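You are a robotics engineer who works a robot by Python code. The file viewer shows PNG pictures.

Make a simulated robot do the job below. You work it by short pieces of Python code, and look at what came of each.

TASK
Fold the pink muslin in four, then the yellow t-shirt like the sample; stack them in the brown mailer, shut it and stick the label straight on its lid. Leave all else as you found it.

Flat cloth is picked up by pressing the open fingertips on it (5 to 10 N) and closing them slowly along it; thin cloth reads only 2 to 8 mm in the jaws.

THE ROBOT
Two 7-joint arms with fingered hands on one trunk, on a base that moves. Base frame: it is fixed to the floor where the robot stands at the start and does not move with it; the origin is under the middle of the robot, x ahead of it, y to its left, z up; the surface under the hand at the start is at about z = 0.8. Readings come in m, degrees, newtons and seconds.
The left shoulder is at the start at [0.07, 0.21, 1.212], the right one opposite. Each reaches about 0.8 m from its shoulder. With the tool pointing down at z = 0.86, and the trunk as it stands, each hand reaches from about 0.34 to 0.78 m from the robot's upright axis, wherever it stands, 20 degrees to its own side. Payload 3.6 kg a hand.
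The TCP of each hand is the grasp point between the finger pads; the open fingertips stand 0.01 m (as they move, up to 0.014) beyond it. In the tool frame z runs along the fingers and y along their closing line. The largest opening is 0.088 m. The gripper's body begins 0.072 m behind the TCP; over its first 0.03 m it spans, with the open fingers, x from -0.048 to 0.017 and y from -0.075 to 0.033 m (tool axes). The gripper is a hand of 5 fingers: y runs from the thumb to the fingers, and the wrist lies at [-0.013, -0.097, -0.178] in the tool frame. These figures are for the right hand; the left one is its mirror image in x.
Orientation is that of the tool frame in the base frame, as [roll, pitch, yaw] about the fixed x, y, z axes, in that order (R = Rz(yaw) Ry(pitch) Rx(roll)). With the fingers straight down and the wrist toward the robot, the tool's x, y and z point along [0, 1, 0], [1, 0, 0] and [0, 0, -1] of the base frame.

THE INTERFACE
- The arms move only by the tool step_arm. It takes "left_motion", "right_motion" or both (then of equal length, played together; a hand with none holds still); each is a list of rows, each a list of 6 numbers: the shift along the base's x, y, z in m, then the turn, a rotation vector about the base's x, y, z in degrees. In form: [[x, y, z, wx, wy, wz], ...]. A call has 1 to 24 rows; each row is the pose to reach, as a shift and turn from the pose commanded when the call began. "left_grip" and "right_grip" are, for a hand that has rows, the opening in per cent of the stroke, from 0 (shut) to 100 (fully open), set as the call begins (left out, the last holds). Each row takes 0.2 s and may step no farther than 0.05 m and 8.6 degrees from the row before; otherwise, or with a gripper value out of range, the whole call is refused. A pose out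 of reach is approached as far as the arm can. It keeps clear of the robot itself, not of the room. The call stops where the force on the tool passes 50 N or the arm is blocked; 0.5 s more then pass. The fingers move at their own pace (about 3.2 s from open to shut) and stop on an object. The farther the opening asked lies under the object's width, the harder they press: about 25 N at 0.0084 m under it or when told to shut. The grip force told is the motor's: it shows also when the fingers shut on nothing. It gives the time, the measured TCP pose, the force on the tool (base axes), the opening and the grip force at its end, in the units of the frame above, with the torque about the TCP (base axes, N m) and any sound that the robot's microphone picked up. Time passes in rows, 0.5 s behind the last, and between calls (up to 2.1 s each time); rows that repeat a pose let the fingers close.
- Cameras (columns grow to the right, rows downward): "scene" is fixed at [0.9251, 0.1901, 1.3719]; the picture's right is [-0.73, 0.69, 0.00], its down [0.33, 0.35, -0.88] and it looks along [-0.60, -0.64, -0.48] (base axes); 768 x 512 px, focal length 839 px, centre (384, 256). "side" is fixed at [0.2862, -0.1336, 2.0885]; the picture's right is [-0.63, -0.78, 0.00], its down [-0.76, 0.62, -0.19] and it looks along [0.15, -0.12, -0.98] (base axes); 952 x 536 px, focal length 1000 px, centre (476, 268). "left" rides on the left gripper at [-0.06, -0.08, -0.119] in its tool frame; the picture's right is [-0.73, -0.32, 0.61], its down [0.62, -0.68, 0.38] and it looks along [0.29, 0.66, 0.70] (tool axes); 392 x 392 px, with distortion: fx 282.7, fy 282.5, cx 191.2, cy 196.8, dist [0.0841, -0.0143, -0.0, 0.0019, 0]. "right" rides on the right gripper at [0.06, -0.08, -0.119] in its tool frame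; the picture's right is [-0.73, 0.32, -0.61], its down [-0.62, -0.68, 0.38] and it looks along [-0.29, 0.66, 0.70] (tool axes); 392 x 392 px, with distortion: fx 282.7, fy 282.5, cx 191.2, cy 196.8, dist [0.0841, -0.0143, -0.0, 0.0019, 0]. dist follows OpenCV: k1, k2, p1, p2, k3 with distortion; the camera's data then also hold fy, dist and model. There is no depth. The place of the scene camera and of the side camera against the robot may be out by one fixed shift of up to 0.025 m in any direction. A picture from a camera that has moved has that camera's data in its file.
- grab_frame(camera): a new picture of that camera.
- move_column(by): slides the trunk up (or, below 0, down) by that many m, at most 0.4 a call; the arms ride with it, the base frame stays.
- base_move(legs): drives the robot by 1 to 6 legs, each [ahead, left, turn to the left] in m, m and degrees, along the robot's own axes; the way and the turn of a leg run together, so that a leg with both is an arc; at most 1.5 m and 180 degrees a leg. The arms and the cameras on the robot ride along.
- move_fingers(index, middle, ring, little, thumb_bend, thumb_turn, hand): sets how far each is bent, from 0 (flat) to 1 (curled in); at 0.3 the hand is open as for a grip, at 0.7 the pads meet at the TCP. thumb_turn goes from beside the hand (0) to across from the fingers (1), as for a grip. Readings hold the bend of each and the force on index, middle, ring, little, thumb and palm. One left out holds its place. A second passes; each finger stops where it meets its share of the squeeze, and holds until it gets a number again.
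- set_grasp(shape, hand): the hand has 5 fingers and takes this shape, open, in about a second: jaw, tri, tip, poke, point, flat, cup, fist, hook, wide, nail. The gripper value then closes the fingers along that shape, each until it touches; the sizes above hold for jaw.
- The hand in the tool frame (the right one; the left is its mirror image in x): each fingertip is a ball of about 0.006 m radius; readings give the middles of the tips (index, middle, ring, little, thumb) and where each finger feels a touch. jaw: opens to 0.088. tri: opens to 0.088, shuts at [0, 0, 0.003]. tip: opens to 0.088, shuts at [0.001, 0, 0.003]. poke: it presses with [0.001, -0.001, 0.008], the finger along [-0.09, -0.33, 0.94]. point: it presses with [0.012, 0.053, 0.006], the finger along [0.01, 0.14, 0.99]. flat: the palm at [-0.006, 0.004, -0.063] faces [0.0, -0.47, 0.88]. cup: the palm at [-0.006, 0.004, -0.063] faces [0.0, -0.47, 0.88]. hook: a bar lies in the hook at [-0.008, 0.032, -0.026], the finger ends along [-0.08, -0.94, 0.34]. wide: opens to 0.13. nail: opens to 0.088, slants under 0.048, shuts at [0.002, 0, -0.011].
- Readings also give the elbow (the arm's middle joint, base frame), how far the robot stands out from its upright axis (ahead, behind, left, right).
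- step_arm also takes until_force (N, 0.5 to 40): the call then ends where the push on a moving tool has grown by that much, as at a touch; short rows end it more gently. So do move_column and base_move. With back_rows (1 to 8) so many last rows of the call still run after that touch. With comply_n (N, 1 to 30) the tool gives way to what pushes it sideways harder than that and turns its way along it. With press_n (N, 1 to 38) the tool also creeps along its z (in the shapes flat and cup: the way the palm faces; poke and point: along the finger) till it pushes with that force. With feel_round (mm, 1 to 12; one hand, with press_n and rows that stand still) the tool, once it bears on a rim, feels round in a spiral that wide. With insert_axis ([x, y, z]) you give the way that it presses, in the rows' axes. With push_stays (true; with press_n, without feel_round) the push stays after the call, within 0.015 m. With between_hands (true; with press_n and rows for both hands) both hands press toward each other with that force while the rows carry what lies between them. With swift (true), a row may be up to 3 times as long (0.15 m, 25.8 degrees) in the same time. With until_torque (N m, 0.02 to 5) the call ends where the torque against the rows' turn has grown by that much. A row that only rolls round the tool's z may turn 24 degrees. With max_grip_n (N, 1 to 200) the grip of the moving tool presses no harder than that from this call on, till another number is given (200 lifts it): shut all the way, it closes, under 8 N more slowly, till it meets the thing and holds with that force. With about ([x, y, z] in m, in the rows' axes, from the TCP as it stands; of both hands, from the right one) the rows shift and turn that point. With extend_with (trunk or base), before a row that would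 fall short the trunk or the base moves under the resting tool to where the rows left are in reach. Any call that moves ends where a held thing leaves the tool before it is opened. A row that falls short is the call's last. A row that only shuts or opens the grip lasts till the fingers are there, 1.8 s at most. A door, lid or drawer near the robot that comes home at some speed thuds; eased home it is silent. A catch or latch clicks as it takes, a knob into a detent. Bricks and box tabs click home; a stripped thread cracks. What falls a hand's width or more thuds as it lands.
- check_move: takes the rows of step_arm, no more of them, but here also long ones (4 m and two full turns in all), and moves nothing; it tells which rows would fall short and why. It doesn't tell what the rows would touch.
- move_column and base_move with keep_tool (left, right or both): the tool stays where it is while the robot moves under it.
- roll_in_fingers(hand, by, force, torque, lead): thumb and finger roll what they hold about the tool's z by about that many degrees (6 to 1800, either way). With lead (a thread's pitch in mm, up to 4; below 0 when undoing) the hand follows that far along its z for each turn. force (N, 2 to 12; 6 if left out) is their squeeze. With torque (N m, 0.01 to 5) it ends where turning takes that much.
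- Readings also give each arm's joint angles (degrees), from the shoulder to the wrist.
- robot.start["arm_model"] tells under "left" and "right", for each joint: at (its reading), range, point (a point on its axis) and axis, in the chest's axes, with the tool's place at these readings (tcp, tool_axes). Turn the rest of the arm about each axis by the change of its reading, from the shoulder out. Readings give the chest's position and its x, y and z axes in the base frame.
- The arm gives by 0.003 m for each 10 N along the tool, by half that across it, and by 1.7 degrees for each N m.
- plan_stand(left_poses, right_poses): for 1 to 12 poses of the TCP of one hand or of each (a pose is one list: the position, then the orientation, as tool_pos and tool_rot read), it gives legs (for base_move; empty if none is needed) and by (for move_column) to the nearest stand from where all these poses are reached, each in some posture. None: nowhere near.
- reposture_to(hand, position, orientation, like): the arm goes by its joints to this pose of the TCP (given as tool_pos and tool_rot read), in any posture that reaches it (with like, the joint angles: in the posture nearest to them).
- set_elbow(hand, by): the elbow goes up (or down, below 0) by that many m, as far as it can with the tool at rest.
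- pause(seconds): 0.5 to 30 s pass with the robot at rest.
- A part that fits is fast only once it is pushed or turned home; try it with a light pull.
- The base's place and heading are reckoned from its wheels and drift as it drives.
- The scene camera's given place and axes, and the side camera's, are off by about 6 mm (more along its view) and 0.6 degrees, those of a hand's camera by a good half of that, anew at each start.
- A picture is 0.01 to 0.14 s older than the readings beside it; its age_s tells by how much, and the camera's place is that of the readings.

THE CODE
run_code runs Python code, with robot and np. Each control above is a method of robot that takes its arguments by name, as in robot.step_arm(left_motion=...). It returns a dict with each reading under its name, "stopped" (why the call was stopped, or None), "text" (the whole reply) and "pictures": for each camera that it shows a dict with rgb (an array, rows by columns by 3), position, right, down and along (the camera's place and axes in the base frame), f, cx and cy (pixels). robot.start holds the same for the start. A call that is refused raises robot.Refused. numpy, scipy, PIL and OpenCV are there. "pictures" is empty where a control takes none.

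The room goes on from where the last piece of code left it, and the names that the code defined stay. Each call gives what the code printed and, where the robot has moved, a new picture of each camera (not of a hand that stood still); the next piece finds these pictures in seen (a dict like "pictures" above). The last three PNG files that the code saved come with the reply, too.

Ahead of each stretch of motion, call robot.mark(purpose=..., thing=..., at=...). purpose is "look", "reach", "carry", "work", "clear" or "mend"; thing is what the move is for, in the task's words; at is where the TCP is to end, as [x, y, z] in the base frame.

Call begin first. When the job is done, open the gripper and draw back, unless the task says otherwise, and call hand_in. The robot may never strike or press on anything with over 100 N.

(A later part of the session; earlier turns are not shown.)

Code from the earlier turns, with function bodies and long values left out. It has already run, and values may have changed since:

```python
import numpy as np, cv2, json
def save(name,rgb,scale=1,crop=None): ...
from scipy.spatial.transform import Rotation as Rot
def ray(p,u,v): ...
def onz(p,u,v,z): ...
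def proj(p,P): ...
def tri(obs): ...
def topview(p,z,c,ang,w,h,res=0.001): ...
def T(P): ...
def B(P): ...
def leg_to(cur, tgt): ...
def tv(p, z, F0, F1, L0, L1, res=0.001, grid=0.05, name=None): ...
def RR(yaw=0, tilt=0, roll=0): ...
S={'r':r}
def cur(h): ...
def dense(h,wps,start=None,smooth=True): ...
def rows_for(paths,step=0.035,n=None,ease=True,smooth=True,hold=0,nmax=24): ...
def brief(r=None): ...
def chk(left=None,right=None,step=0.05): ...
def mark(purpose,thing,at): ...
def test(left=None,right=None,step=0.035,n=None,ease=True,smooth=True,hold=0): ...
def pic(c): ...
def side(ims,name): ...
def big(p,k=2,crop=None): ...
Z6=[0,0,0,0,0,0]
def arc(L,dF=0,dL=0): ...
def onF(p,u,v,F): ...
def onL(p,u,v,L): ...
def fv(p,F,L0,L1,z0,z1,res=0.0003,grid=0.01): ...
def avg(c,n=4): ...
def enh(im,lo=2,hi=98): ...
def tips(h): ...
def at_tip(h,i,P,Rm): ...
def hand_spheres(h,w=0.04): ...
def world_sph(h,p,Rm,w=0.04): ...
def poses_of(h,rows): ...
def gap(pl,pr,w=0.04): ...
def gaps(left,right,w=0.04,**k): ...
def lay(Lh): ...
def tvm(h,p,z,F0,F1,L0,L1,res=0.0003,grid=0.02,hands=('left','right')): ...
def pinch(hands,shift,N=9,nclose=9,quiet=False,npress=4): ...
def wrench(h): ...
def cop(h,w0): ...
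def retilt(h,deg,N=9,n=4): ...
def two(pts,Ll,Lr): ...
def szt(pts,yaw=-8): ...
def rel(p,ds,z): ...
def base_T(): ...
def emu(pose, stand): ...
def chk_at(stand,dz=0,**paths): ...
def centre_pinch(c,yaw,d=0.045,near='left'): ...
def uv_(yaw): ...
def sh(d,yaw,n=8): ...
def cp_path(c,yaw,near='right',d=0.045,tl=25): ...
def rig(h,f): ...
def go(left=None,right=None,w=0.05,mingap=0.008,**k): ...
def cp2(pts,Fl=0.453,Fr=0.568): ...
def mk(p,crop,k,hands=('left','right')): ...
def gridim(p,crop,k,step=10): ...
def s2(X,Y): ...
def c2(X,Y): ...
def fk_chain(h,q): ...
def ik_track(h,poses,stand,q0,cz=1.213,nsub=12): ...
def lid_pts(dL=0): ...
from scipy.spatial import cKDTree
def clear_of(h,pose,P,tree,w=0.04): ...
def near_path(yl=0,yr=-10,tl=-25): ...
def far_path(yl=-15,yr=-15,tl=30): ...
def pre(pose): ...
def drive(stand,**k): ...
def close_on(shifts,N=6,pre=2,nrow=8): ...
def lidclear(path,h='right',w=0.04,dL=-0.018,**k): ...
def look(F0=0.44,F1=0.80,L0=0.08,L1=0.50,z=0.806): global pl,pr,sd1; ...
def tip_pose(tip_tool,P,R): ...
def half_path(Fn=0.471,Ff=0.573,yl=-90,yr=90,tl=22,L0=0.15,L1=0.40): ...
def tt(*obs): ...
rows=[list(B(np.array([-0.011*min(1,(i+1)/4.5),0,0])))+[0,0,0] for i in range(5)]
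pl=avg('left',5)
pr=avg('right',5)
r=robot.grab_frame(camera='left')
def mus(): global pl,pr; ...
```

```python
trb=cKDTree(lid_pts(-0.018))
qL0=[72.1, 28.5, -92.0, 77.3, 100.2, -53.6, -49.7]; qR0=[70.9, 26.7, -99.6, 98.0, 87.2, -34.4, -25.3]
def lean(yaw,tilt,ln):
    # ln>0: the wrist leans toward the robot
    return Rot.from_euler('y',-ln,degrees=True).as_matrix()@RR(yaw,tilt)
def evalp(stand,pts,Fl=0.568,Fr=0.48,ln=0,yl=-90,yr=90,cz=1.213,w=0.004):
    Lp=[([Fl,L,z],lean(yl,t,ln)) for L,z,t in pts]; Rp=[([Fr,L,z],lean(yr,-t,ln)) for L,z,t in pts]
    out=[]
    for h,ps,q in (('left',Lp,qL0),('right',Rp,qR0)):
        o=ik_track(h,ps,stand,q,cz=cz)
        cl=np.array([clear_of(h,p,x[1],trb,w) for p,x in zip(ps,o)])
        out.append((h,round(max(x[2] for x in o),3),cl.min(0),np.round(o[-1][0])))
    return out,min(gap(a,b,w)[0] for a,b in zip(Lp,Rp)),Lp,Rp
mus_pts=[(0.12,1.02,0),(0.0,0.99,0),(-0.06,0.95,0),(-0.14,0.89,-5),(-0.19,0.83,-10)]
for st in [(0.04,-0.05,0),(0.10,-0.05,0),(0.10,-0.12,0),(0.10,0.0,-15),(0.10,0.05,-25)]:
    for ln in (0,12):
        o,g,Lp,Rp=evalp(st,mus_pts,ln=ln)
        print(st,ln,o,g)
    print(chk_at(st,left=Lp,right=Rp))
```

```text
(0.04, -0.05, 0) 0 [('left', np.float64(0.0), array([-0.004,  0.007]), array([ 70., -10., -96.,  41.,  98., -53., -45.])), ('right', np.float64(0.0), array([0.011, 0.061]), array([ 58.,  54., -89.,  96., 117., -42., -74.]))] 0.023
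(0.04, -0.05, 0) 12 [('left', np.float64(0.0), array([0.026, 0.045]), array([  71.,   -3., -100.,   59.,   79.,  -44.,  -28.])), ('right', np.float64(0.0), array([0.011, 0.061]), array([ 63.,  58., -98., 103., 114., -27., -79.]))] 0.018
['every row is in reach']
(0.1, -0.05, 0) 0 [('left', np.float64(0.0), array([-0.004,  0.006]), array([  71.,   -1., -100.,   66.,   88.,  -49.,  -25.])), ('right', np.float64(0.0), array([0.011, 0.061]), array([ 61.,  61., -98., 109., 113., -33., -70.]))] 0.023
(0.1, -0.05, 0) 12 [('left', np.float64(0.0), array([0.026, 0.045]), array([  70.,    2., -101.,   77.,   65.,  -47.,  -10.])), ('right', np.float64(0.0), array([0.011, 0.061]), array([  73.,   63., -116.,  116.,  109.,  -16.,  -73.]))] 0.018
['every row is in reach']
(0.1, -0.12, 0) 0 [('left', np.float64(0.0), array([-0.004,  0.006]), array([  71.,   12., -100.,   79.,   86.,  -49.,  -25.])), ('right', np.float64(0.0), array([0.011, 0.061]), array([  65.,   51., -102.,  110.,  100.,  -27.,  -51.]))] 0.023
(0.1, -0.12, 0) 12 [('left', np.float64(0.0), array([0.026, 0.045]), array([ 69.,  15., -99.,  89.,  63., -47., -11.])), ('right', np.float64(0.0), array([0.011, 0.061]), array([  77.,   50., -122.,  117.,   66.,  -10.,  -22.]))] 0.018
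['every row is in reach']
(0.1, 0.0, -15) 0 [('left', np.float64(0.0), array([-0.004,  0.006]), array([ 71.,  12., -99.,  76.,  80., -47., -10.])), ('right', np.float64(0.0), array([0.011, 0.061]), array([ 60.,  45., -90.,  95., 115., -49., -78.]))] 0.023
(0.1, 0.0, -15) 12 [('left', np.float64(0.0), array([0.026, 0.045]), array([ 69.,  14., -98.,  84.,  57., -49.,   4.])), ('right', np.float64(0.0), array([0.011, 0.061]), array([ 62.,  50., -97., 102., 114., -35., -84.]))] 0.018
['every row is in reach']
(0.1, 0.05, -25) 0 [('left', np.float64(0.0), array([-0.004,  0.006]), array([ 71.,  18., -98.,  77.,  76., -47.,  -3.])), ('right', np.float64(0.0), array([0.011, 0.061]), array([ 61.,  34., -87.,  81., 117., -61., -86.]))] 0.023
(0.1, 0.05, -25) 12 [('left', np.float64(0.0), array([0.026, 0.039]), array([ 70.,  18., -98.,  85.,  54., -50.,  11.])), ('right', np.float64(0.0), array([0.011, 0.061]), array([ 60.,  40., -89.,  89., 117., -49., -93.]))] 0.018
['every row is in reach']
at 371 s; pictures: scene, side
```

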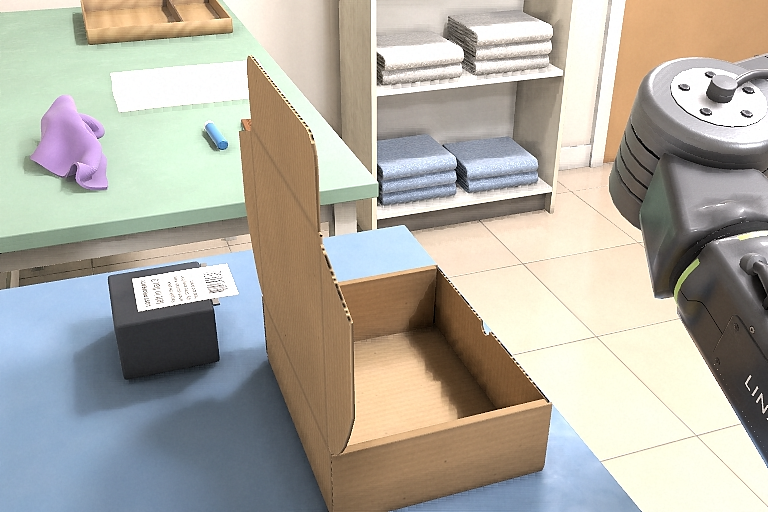

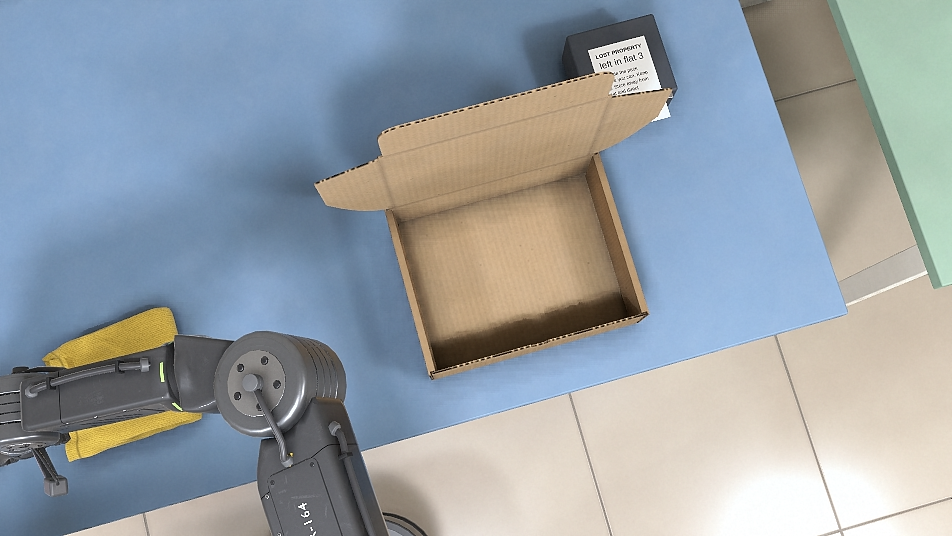

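```python
mark('reach','pink muslin',[0.575,0.561,0.842])
go([([0.5195,0.6555,0.845],RR(0,0.5))],None,n=3,ease=False,quiet=True)
Lp=[([0.535,0.645,0.87],RR(-20,0)),([0.565,0.605,0.875],RR(-65,-1)),([0.575,0.57,0.862],RR(-88,-2)),([0.575,0.561,0.842],RR(-90,-2.3))]
Rp=[([0.47,0.475,0.895],RR(90,-6)),([0.476,0.51,0.88],RR(90,-1)),([0.484,0.552,0.86],RR(90,3)),([0.487,0.561,0.842],RR(90,3.5))]
print(np.round(gaps(Lp,Rp,w=0.06),3))
go(Lp,Rp,w=0.06,left_grip=48,right_grip=48)
mus()
```

```text
[0.074 0.078 0.083 0.09  0.095 0.096 0.09  0.083 0.076 0.069 0.061 0.054
 0.047 0.041 0.034 0.029 0.024 0.023 0.023]
t 376.7 stopped None base [0.0398 0.3187] -0.4313685140804644 chest z 1.2135
left [0.5754 0.5602 0.842 ] yaw -90.1 tilt -2.1 roll 0.0 F [ 0.3 -0.5  1.3] w 0.0426 g 0.0 ff [0.0, 0.1, 0.0, 0.0, 0.1, 0.0] q [72.2, 47.6, -96.7, 70.5, 122.8, -57.4, -83.5]
right [0.4862 0.5609 0.8417] yaw 90.2 tilt 3.4 roll 0.0 F [-1.3 -0.6  1.7] w 0.0419 g 0.0 ff [0.0, 0.0, 0.0, 0.1, 0.0, 0.0] q [65.5, -11.0, -94.8, 57.2, 88.3, -39.9, -29.4]
["left joints allow a turn about the tool's z of: [40.0, -40.0]", "right joints allow a turn about the tool's z of: [10.0, -20.0]", 'stops so far: 3, the hardest at 75 N']
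at 377 s; pictures: scene, right, left, side, a.png, b.png
```

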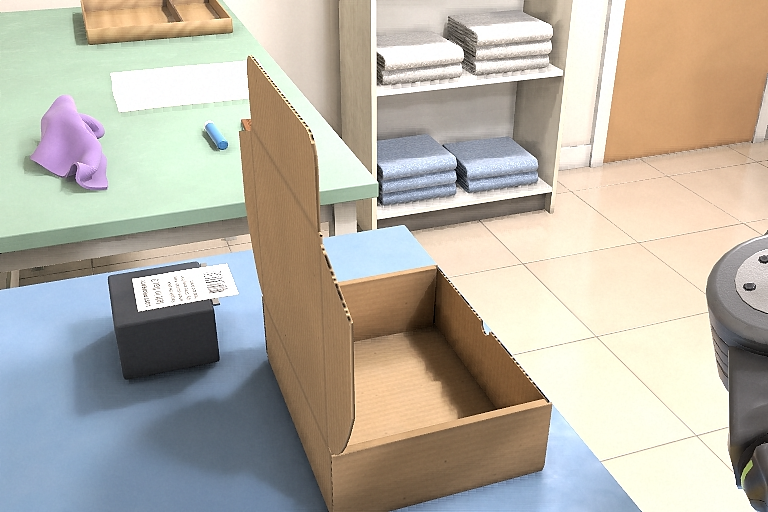

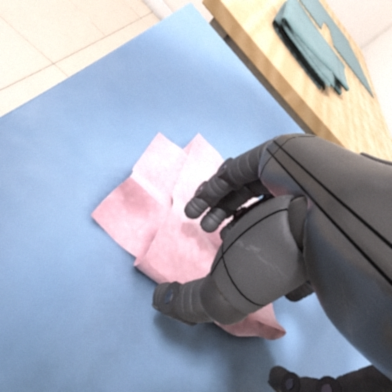

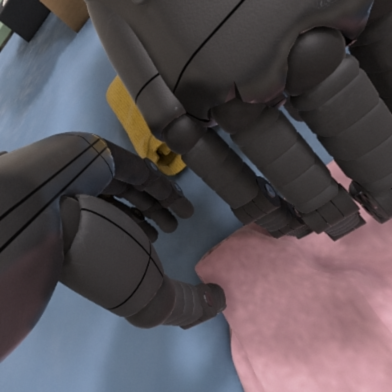

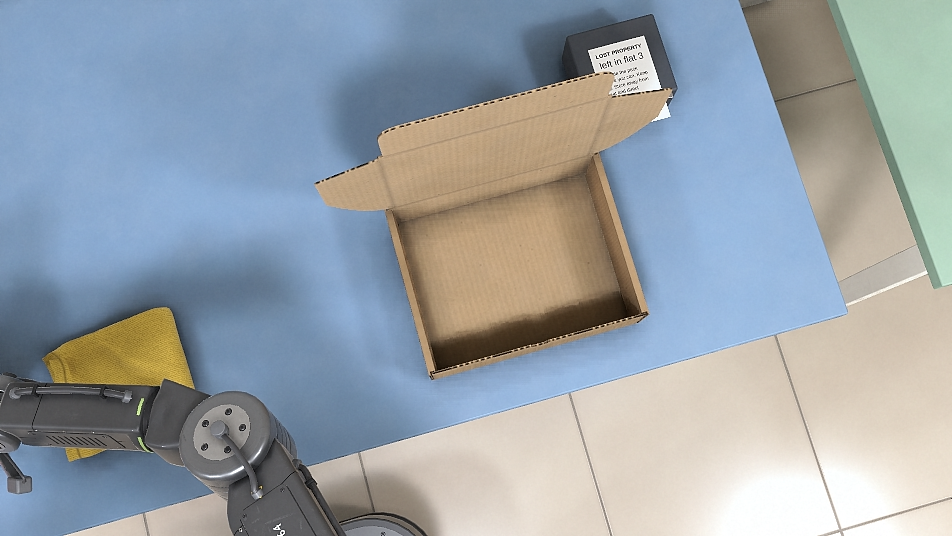

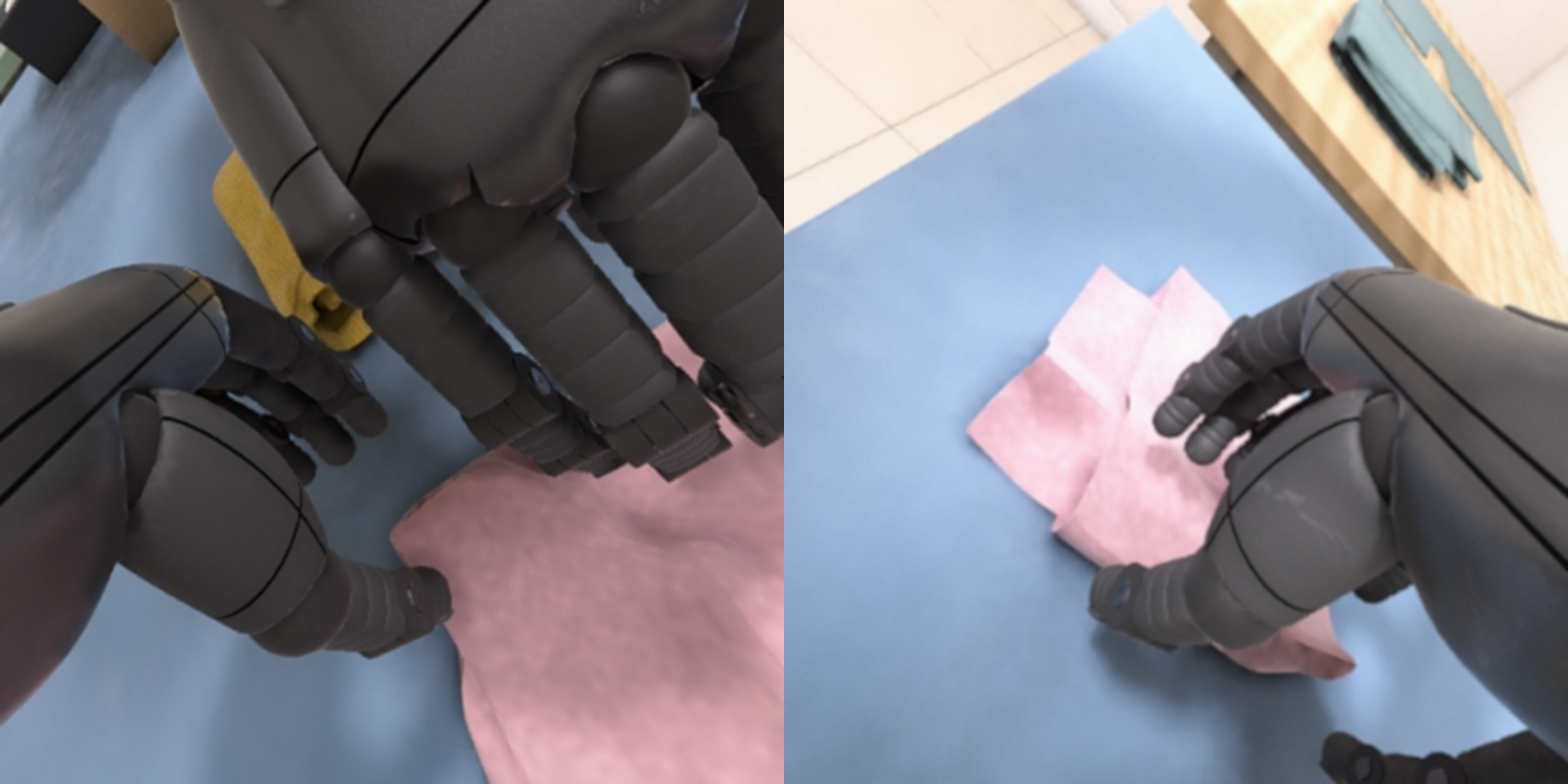

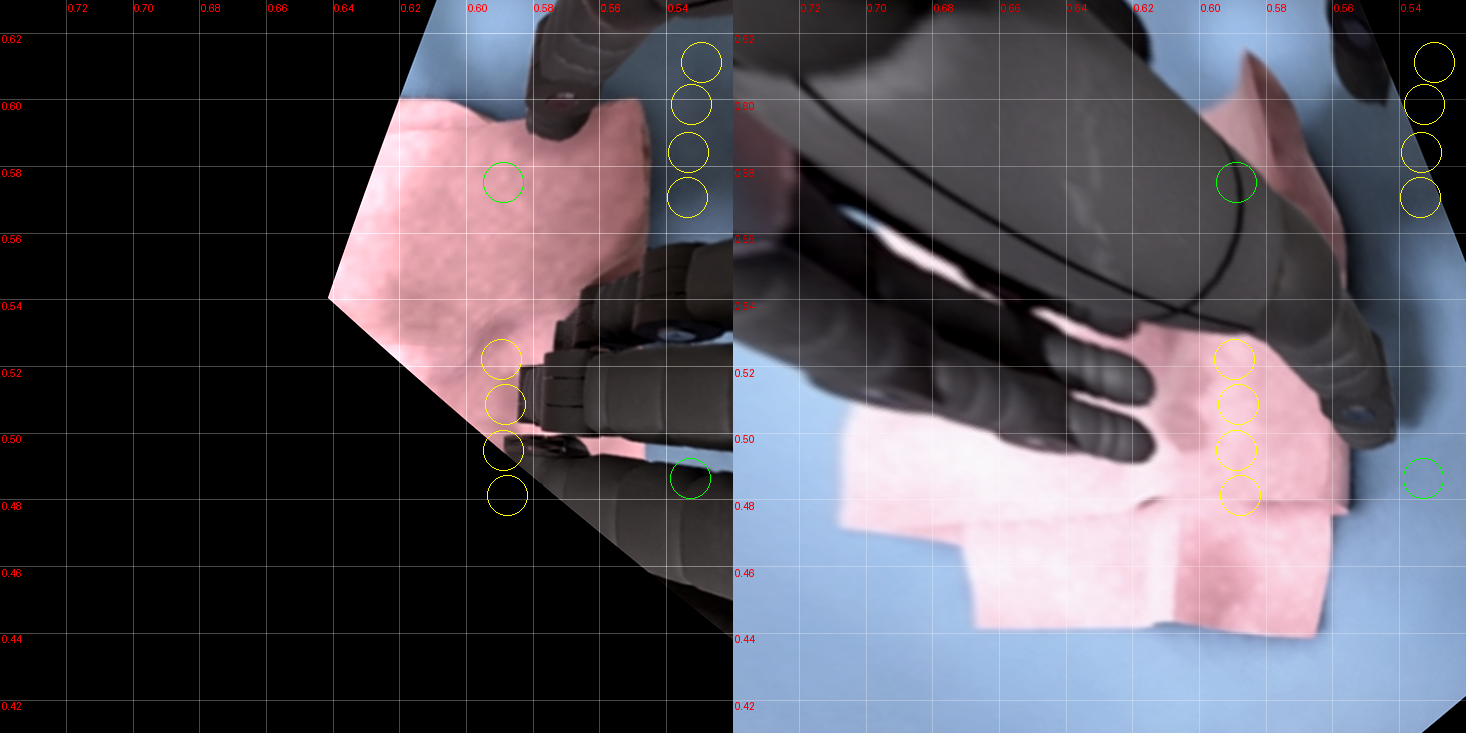

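```python
mark('reach','pink muslin',[0.575,0.562,0.812])
S['r']=robot.set_grasp(shape='tri',hand='left'); S['r']=robot.set_grasp(shape='tri',hand='right')
print(S['r']['left_fingertips'],S['r']['right_fingertips'],S['r']['left_gripper_width'])
Lp=[([0.575,0.561,0.838],RR(-90,-2.3)),([0.575,0.562,0.824],RR(-90,-2.3))]
Rp=[([0.490,0.561,0.838],RR(90,3.5)),([0.491,0.562,0.824],RR(90,3.5))]
go(Lp,Rp,w=0.06,n=8,left_grip=48,right_grip=48,mingap=0.004)
print(tips('left'));print(tips('right'))
mus()
```

```text
[[-0.0069, 0.0489, 0.0025], [0.0066, 0.0491, 0.0036], [0.021, -0.0064, -0.0457], [0.0298, -0.0068, -0.0519], [0.0004, -0.051, 0.0013]] [[0.007, 0.0488, 0.0025], [-0.0077, 0.0494, 0.0027], [-0.0215, -0.0066, -0.0429], [-0.0313, -0.0068, -0.0473], [0.0005, -0.0498, 0.0017]] 0.0874
t 380.8 stopped None base [0.0398 0.3187] -0.4313685140804644 chest z 1.2134
left [0.5754 0.5626 0.8243] yaw -90.0 tilt -2.5 roll 0.1 F [-0.2 -0.7  2. ] w 0.0419 g 0.2 ff [0.0, 0.1, 0.0, 0.0, 0.1, 0.0] q [70.0, 46.4, -96.3, 68.0, 122.6, -56.6, -85.4]
right [0.4913 0.5621 0.8235] yaw 90.2 tilt 3.5 roll 0.0 F [-1.2 -0.6  1. ] w 0.0422 g 0.0 ff [0.0, 0.0, 0.1, 0.1, 0.1, 0.0] q [62.9, -12.9, -93.8, 51.6, 89.6, -39.7, -34.8]
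["left joints allow a turn about the tool's z of: [40.0, -40.0]", "right joints allow a turn about the tool's z of: [0.0, -10.0]", 'stops so far: 3, the hardest at 75 N']
[[0.5685 0.5361 0.8203]
 [0.5826 0.5358 0.8202]
 [0.5963 0.5669 0.8703]
 [0.6065 0.5671 0.8776]
 [0.5758 0.5905 0.8232]]
[[0.4846 0.5885 0.8222]
 [0.4994 0.5892 0.8224]
 [0.5123 0.554  0.8686]
 [0.5207 0.5516 0.8748]
 [0.4919 0.5341 0.8202]]
at 381 s; pictures: scene, right, left, side, a.png, b.png
```

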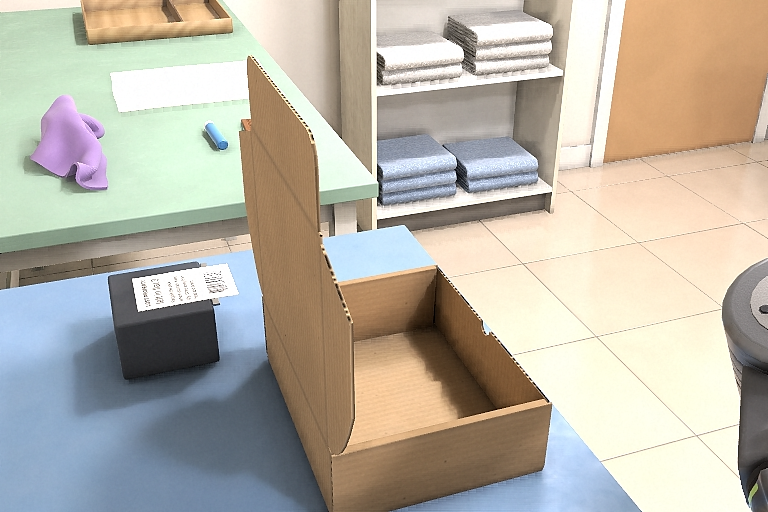

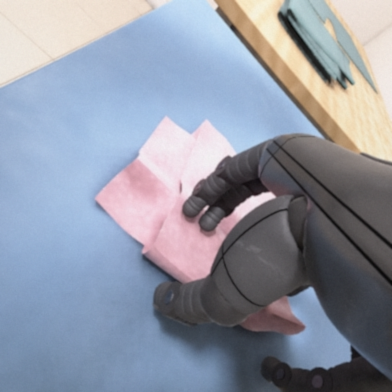

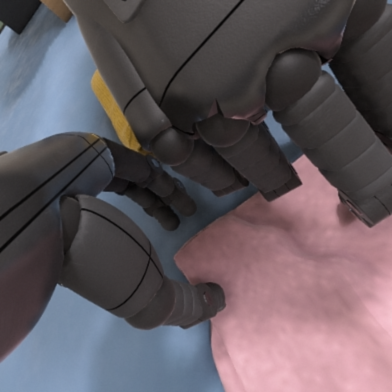

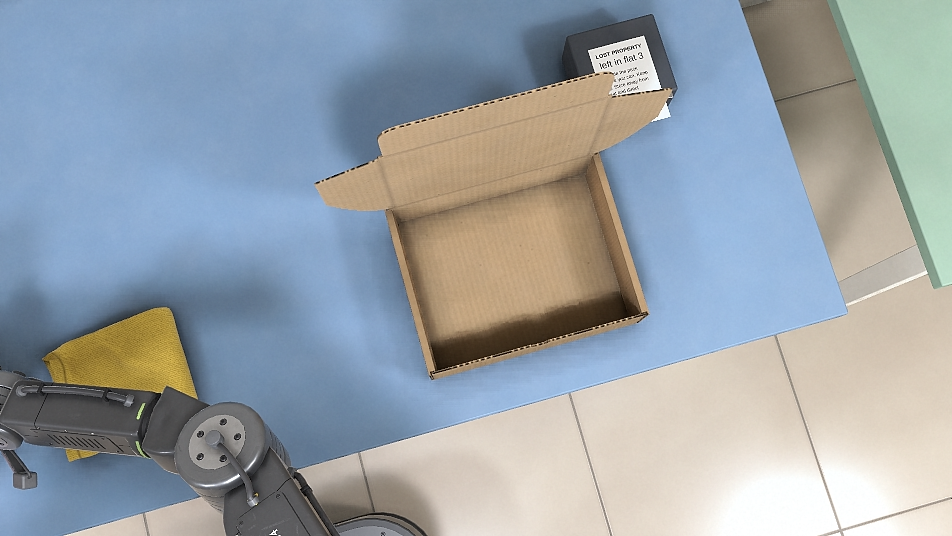

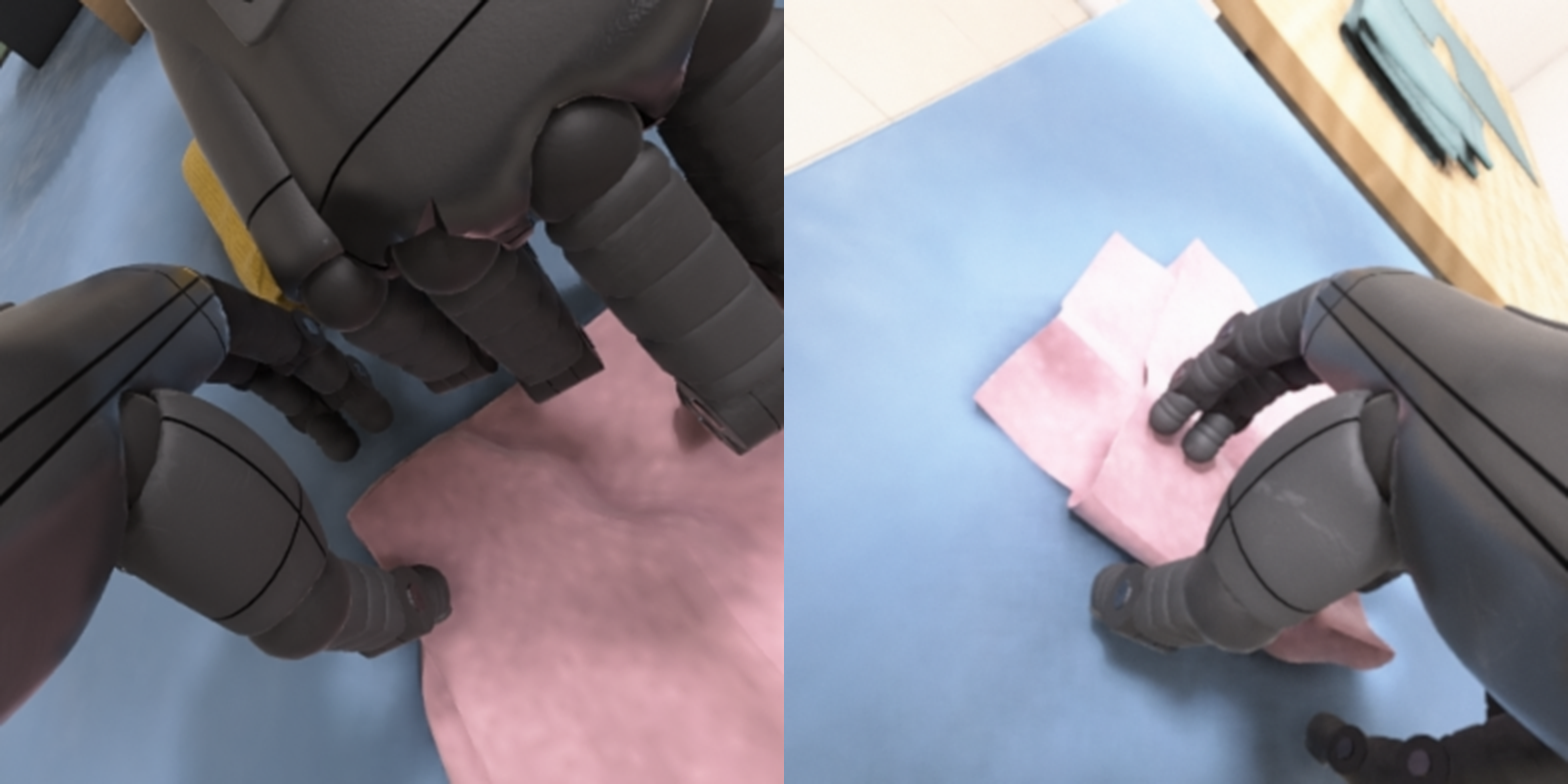

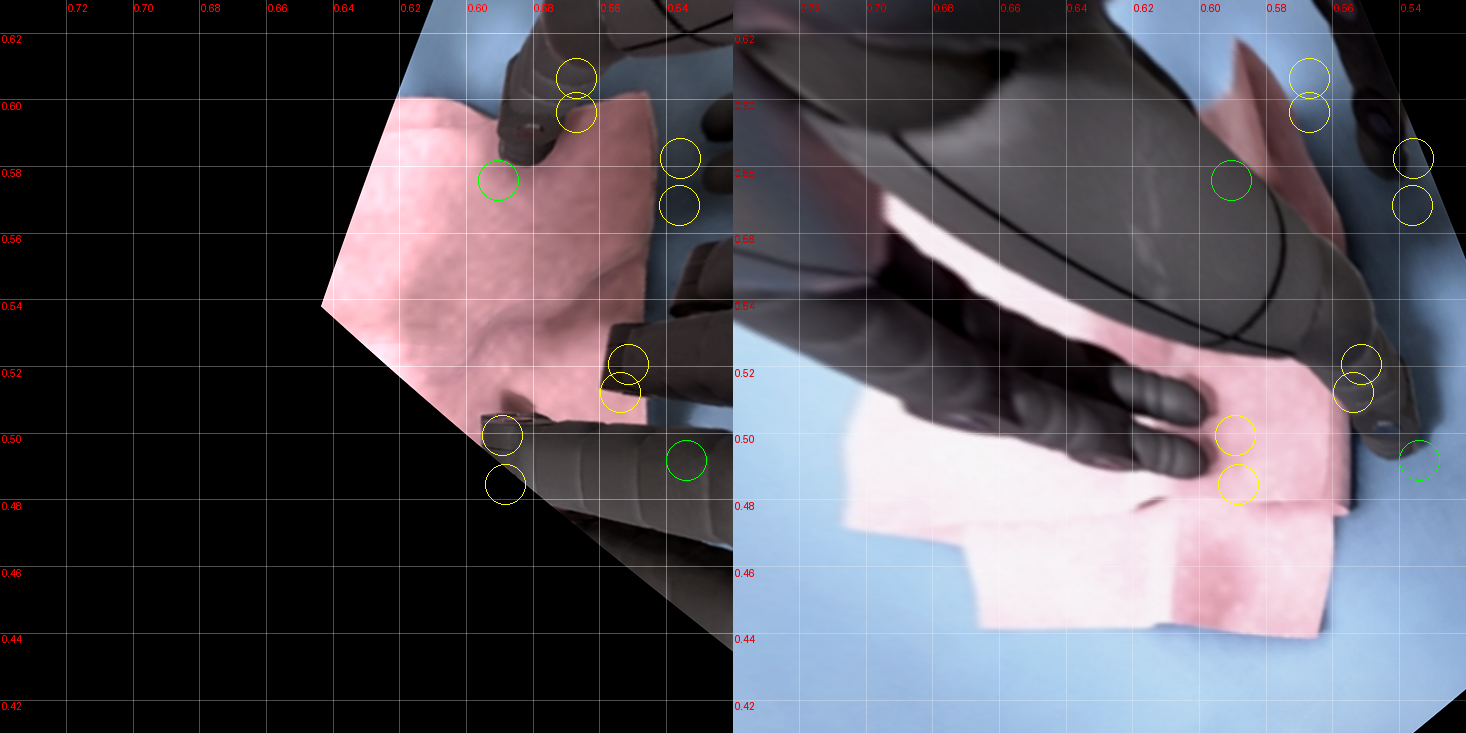

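```python
r=test([([0.575,0.583,0.809],RR(-90,-2.3))],[([0.491,0.583,0.809],RR(90,3.5))],0.02,None); print(r[1],r[2])
if r[1]:
    mark('reach','pink muslin',[0.575,0.583,0.811])
    go([([0.575,0.562,0.812],RR(-90,-2.3))],[([0.491,0.562,0.812],RR(90,3.5))],w=0.04,n=3,ease=False,quiet=True,mingap=0.004)
    close_on({'left':(0,0.021,0),'right':(0,0.021,0)},N=6,pre=3,nrow=11)
    mus()
```

```text
True ['every row is in reach']
pressed [('left', array([ 0.4, -1.8,  3.9]), np.float64(0.8109)), ('right', array([-1.7, -0.4,  5.7]), np.float64(0.8111))] None
t 385.9 stopped stopped in row 11 (left hand): the force on the tool passed its limit at 60 N (the readings are from after the stop); the commanded pose is now the measured one base [0.0398 0.3187] -0.4313685140804644 chest z 1.2133
left [0.574  0.5799 0.812 ] yaw -90.0 tilt -2.3 roll 0.0 F [-3.  37.9 10.7] w 0.0 g 24.4 ff [0.1, 0.0, 0.0, 0.0, 0.1, 0.1] q [67.5, 46.4, -94.3, 64.2, 123.4, -58.2, -89.4]
right [0.4916 0.5832 0.8132] yaw 89.7 tilt 3.5 roll 0.0 F [-0.6  0.8  4.6] w 0.0 g 25.4 ff [0.0, 0.1, 0.0, 0.0, 0.0, 0.1] q [60.4, -19.6, -91.6, 40.5, 91.0, -40.1, -40.9]
["left joints allow a turn about the tool's z of: [30.0, -40.0]", "right joints allow a turn about the tool's z of: [0.0, 0.0]", 'stops so far: 4, the hardest at 75 N', 'stopped in row 11 (left hand): the force on the tool passed its limit at 60 N (the readings are from after the stop); the commanded pose is now the measured one']
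at 387 s; hardest force stop 60 N; pictures: scene, right, left, side, a.png, b.png
```

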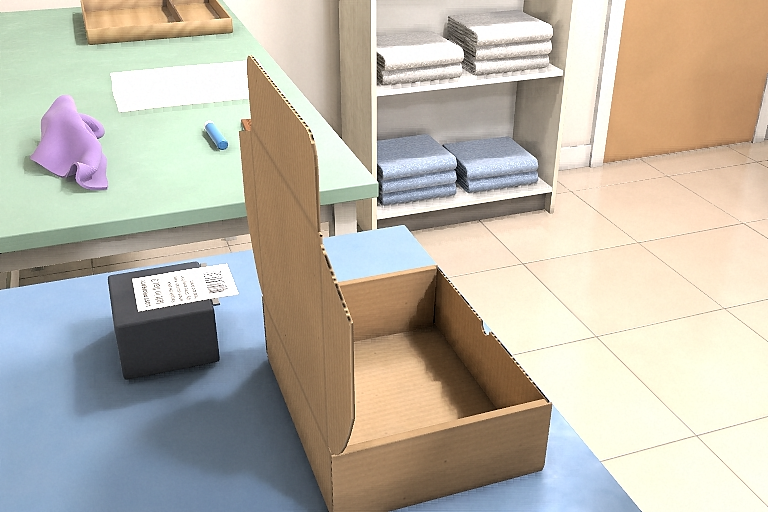

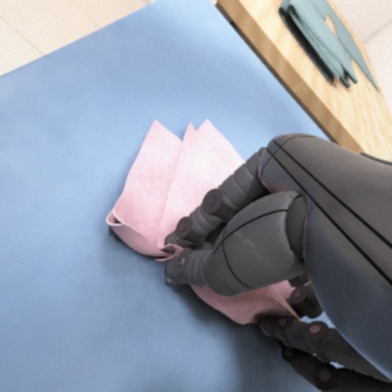

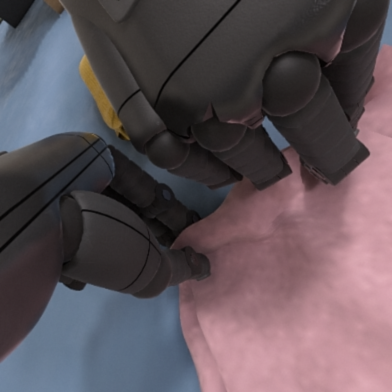

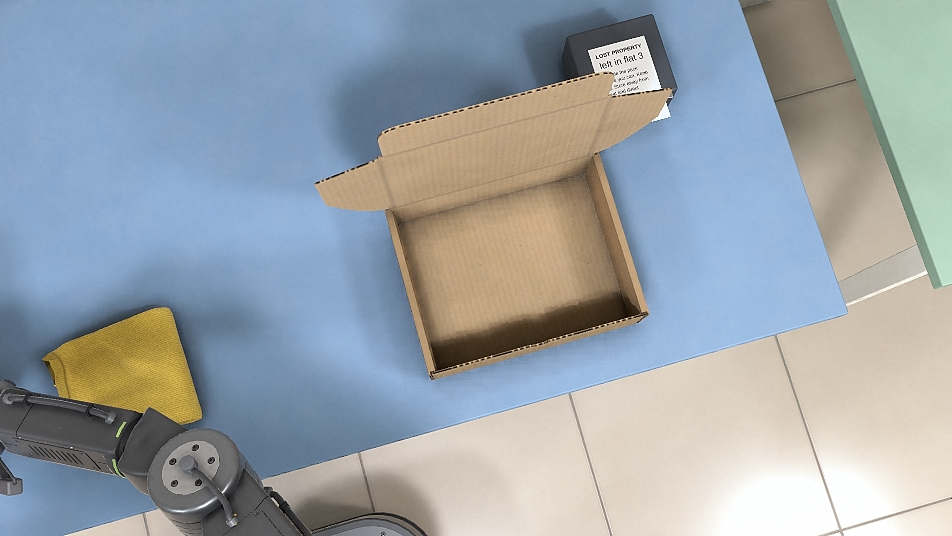

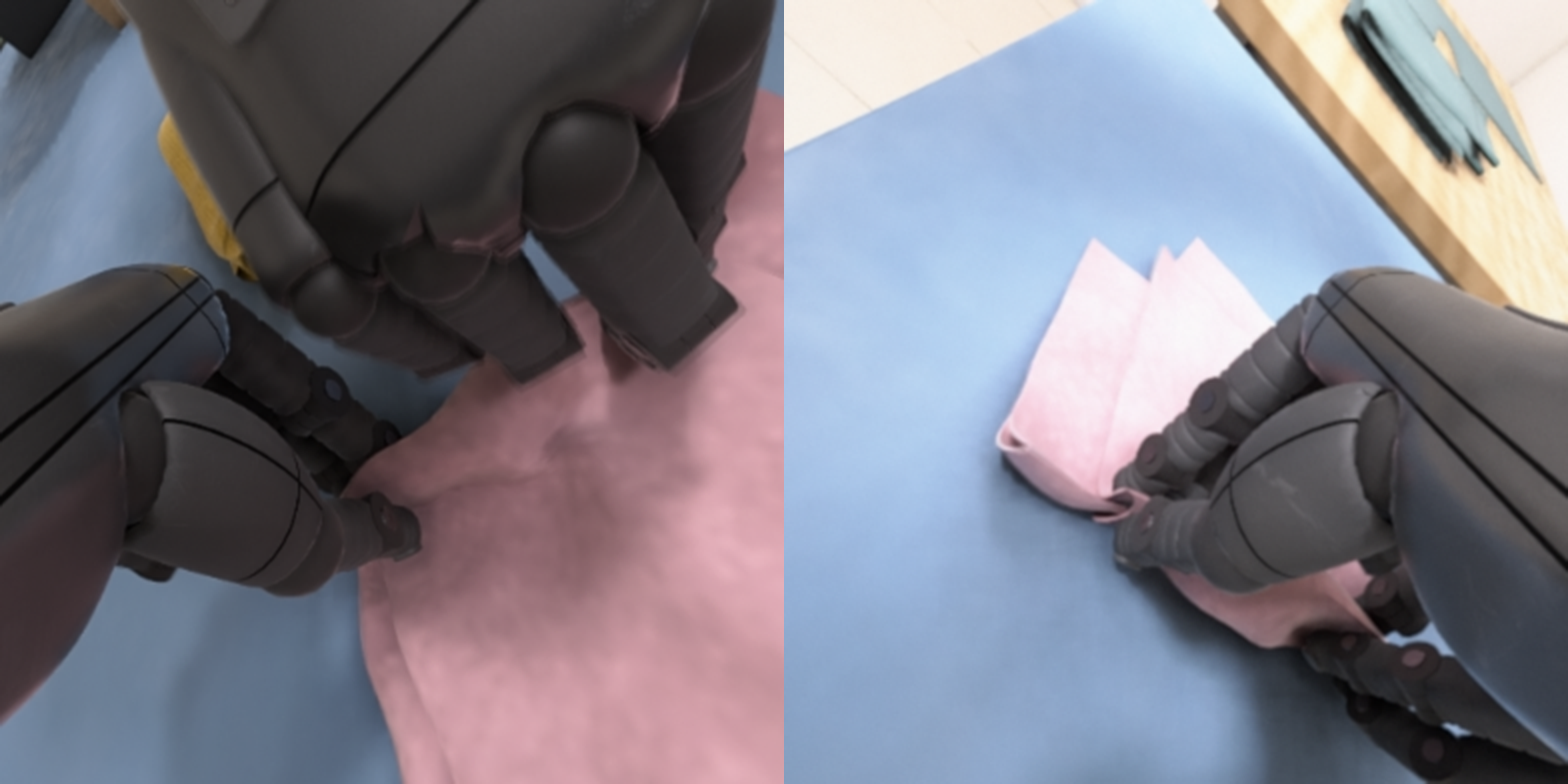

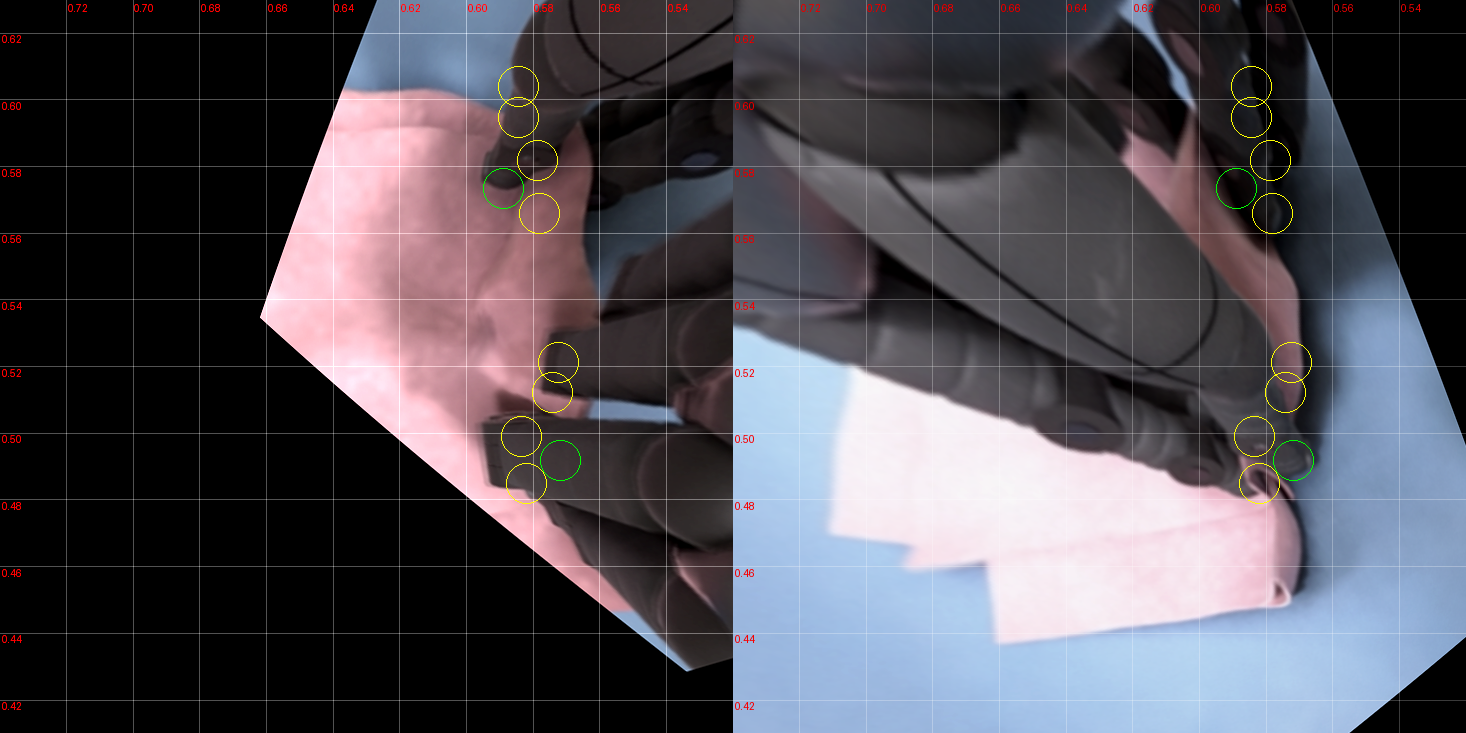

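```python
for k in ['left_bend','right_bend','left_fingertips','right_fingertips','left_ft_force','left_wrist_torque','right_ft_force','right_wrist_torque']: print(k,S['r'][k])
print(S['r']['text'][-900:])
pl=avg('left',4); pr=avg('right',4)
side([enh(big(pl,6,(130,170,290,330))),enh(big(pr,6,(130,200,340,360)))],'a.png')
```

```text
left_bend [0.7, 0.71, 1.0, 1.0, 0.69, 1.0]
right_bend [0.71, 0.72, 0.99, 1.0, 0.68, 1.0]
left_fingertips [[-0.0079, 0.0019, 0.0032], [0.0078, 0.0013, 0.0048], [0.0207, -0.0067, -0.0525], [0.0301, -0.0068, -0.0578], [-0.0004, -0.009, 0.0032]]
right_fingertips [[0.0067, -0.0014, 0.0018], [-0.0075, 0.0002, 0.0021], [-0.0206, -0.0057, -0.052], [-0.0297, -0.007, -0.0577], [-0.0004, -0.0115, 0.0034]]
left_ft_force [12.3, 36.0, 10.7]
left_wrist_torque [0.09, -0.1, -0.15]
right_ft_force [-0.2, 1.0, 4.6]
right_wrist_torque [-0.09, -0.16, -0.12]
0.68, 1.0]
right_finger forces: [0.0, 0.1, 0.0, 0.0, 0.0, 0.1]
right_fingertips: [[0.0067, -0.0014, 0.0018], [-0.0075, 0.0002, 0.0021], [-0.0206, -0.0057, -0.052], [-0.0297, -0.007, -0.0577], [-0.0004, -0.0115, 0.0034]]
right_joint angles: [60.4, -19.6, -91.6, 40.5, 91.0, -40.1, -40.9]
right_elbow: [0.419, 0.077, 1.075]
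left joints allow a turn about the tool's z of: [30.0, -40.0]
right joints allow a turn about the tool's z of: [0.0, 0.0]
trunk travel left (down, up): [-0.749, 0.191]
robot x, y, heading: [0.163, 0.2768, -23.8]
stands out: [0.58, 0.27, 0.48, 0.28]
chest position: [0.1684, 0.2758, 1.2133]
chest axes: [[0.9166, -0.3999, -0.0024], [0.3999, 0.9166, -0.0015], [0.0028, 0.0004, 1.0]]
stops so far: 4, the hardest at 75 N
stopped in row 11 (left hand): the force on the tool passed its limit at 60 N (the readings are from after the stop); the commanded pose is now the measured one
at 388 s; pictures: none, as the robot has not moved
```

```python
mark('mend','pink muslin',[0.574,0.58,0.812])
S['r']=robot.step_arm(left_motion=[Z6]*3,right_motion=[Z6]*3,max_grip_n=8); brief()
for k in ['left_bend','right_bend','left_fingertips','right_fingertips']: print(k,S['r'][k])
```

```text
t 389.5 stopped None base [0.0398 0.3187] -0.4313685140804644 chest z 1.2135
left [0.5742 0.5818 0.8122] yaw -89.9 tilt -2.4 roll 0.1 F [-1.1 -1.1  4.1] w 0.0 g 8.5 ff [0.0, 0.0, 0.0, 0.0, 0.1, 0.0] q [67.5, 46.5, -94.3, 64.0, 123.4, -58.3, -89.6]
right [0.4914 0.5836 0.8131] yaw 89.7 tilt 3.6 roll 0.0 F [-0.7 -0.9  4.4] w 0.0 g 8.4 ff [0.0, 0.1, 0.0, 0.1, 0.0, 0.0] q [60.3, -19.6, -91.6, 40.4, 91.0, -40.0, -41.0]
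["left joints allow a turn about the tool's z of: [30.0, -40.0]", "right joints allow a turn about the tool's z of: [0.0, 0.0]", 'stops so far: 4, the hardest at 75 N']
left_bend [0.7, 0.7, 1.0, 1.0, 0.7, 1.0]
right_bend [0.71, 0.72, 1.0, 1.0, 0.7, 1.0]
left_fingertips [[-0.0076, 0.0001, 0.0027], [0.0095, 0.0023, 0.0047], [0.0204, -0.0042, -0.0554], [0.0308, -0.0045, -0.0587], [0.0014, -0.0097, 0.0034]]
right_fingertips [[0.0071, -0.0005, 0.0018], [-0.0084, -0.0028, 0.0034], [-0.0207, -0.0037, -0.055], [-0.0308, -0.004, -0.0593], [0.0003, -0.0112, 0.0039]]
at 390 s; pictures: scene, side
```

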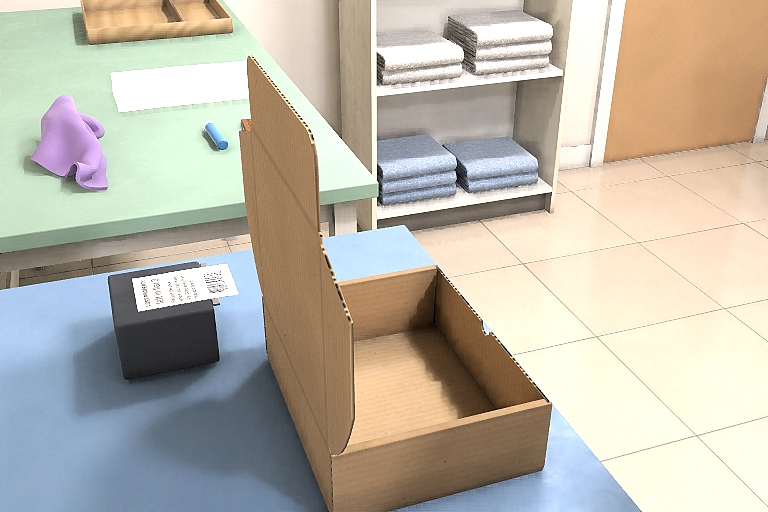

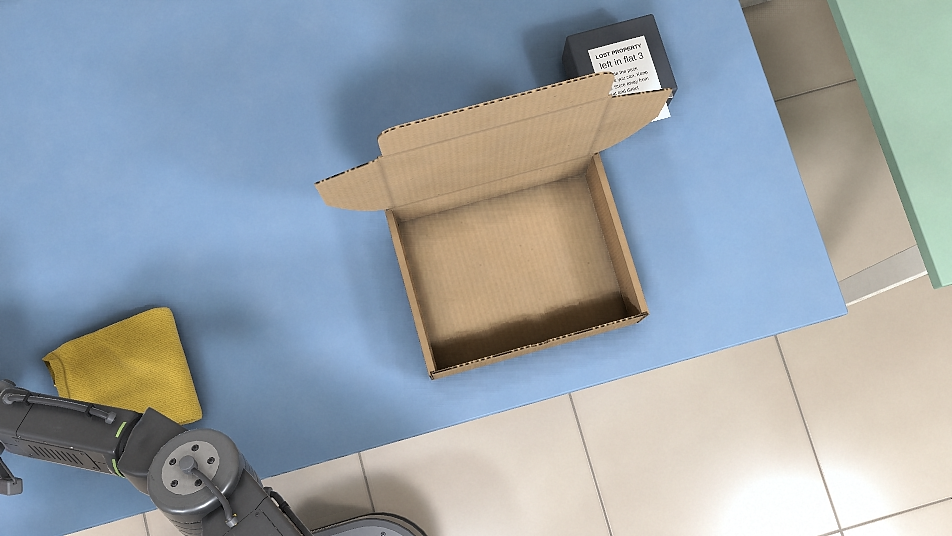

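```python
mark('carry','pink muslin',[0.575,0.585,0.885])
Lp=[([0.574,0.583,0.835],RR(-90,-2.3)),([0.574,0.587,0.885],lean(-90,0,4))]
Rp=[([0.4915,0.584,0.836],RR(90,3.5)),([0.491,0.587,0.885],lean(90,0,4))]
go(Lp,Rp,w=0.002,step=0.013,mingap=0.004)
pl=avg('left',3); pr=avg('right',3); side([big(pl,2),big(pr,2)],'a.png')
```

```text
t 391.9 stopped None base [0.0398 0.3187] -0.4313685140804644 chest z 1.2131
left [0.5744 0.5869 0.8844] yaw -89.8 tilt 0.1 roll 3.8 F [-0.2 -0.4  0.3] w 0.0 g 8.0 ff [0.0, 0.0, 0.1, 0.0, 0.0, 0.1] q [72.5, 55.0, -90.7, 76.5, 121.6, -59.8, -84.3]
right [0.4913 0.5868 0.8839] yaw 90.1 tilt -0.0 roll -3.8 F [-1.1 -0.3  0.8] w 0.0 g 8.3 ff [0.0, 0.0, 0.1, 0.1, 0.0, 0.1] q [69.4, -16.2, -91.7, 55.7, 80.9, -46.1, -22.5]
["left joints allow a turn about the tool's z of: [50.0, -40.0]", "right joints allow a turn about the tool's z of: [60.0, -10.0]", 'stops so far: 4, the hardest at 75 N']
at 392 s; pictures: scene, right, left, side, a.png
```

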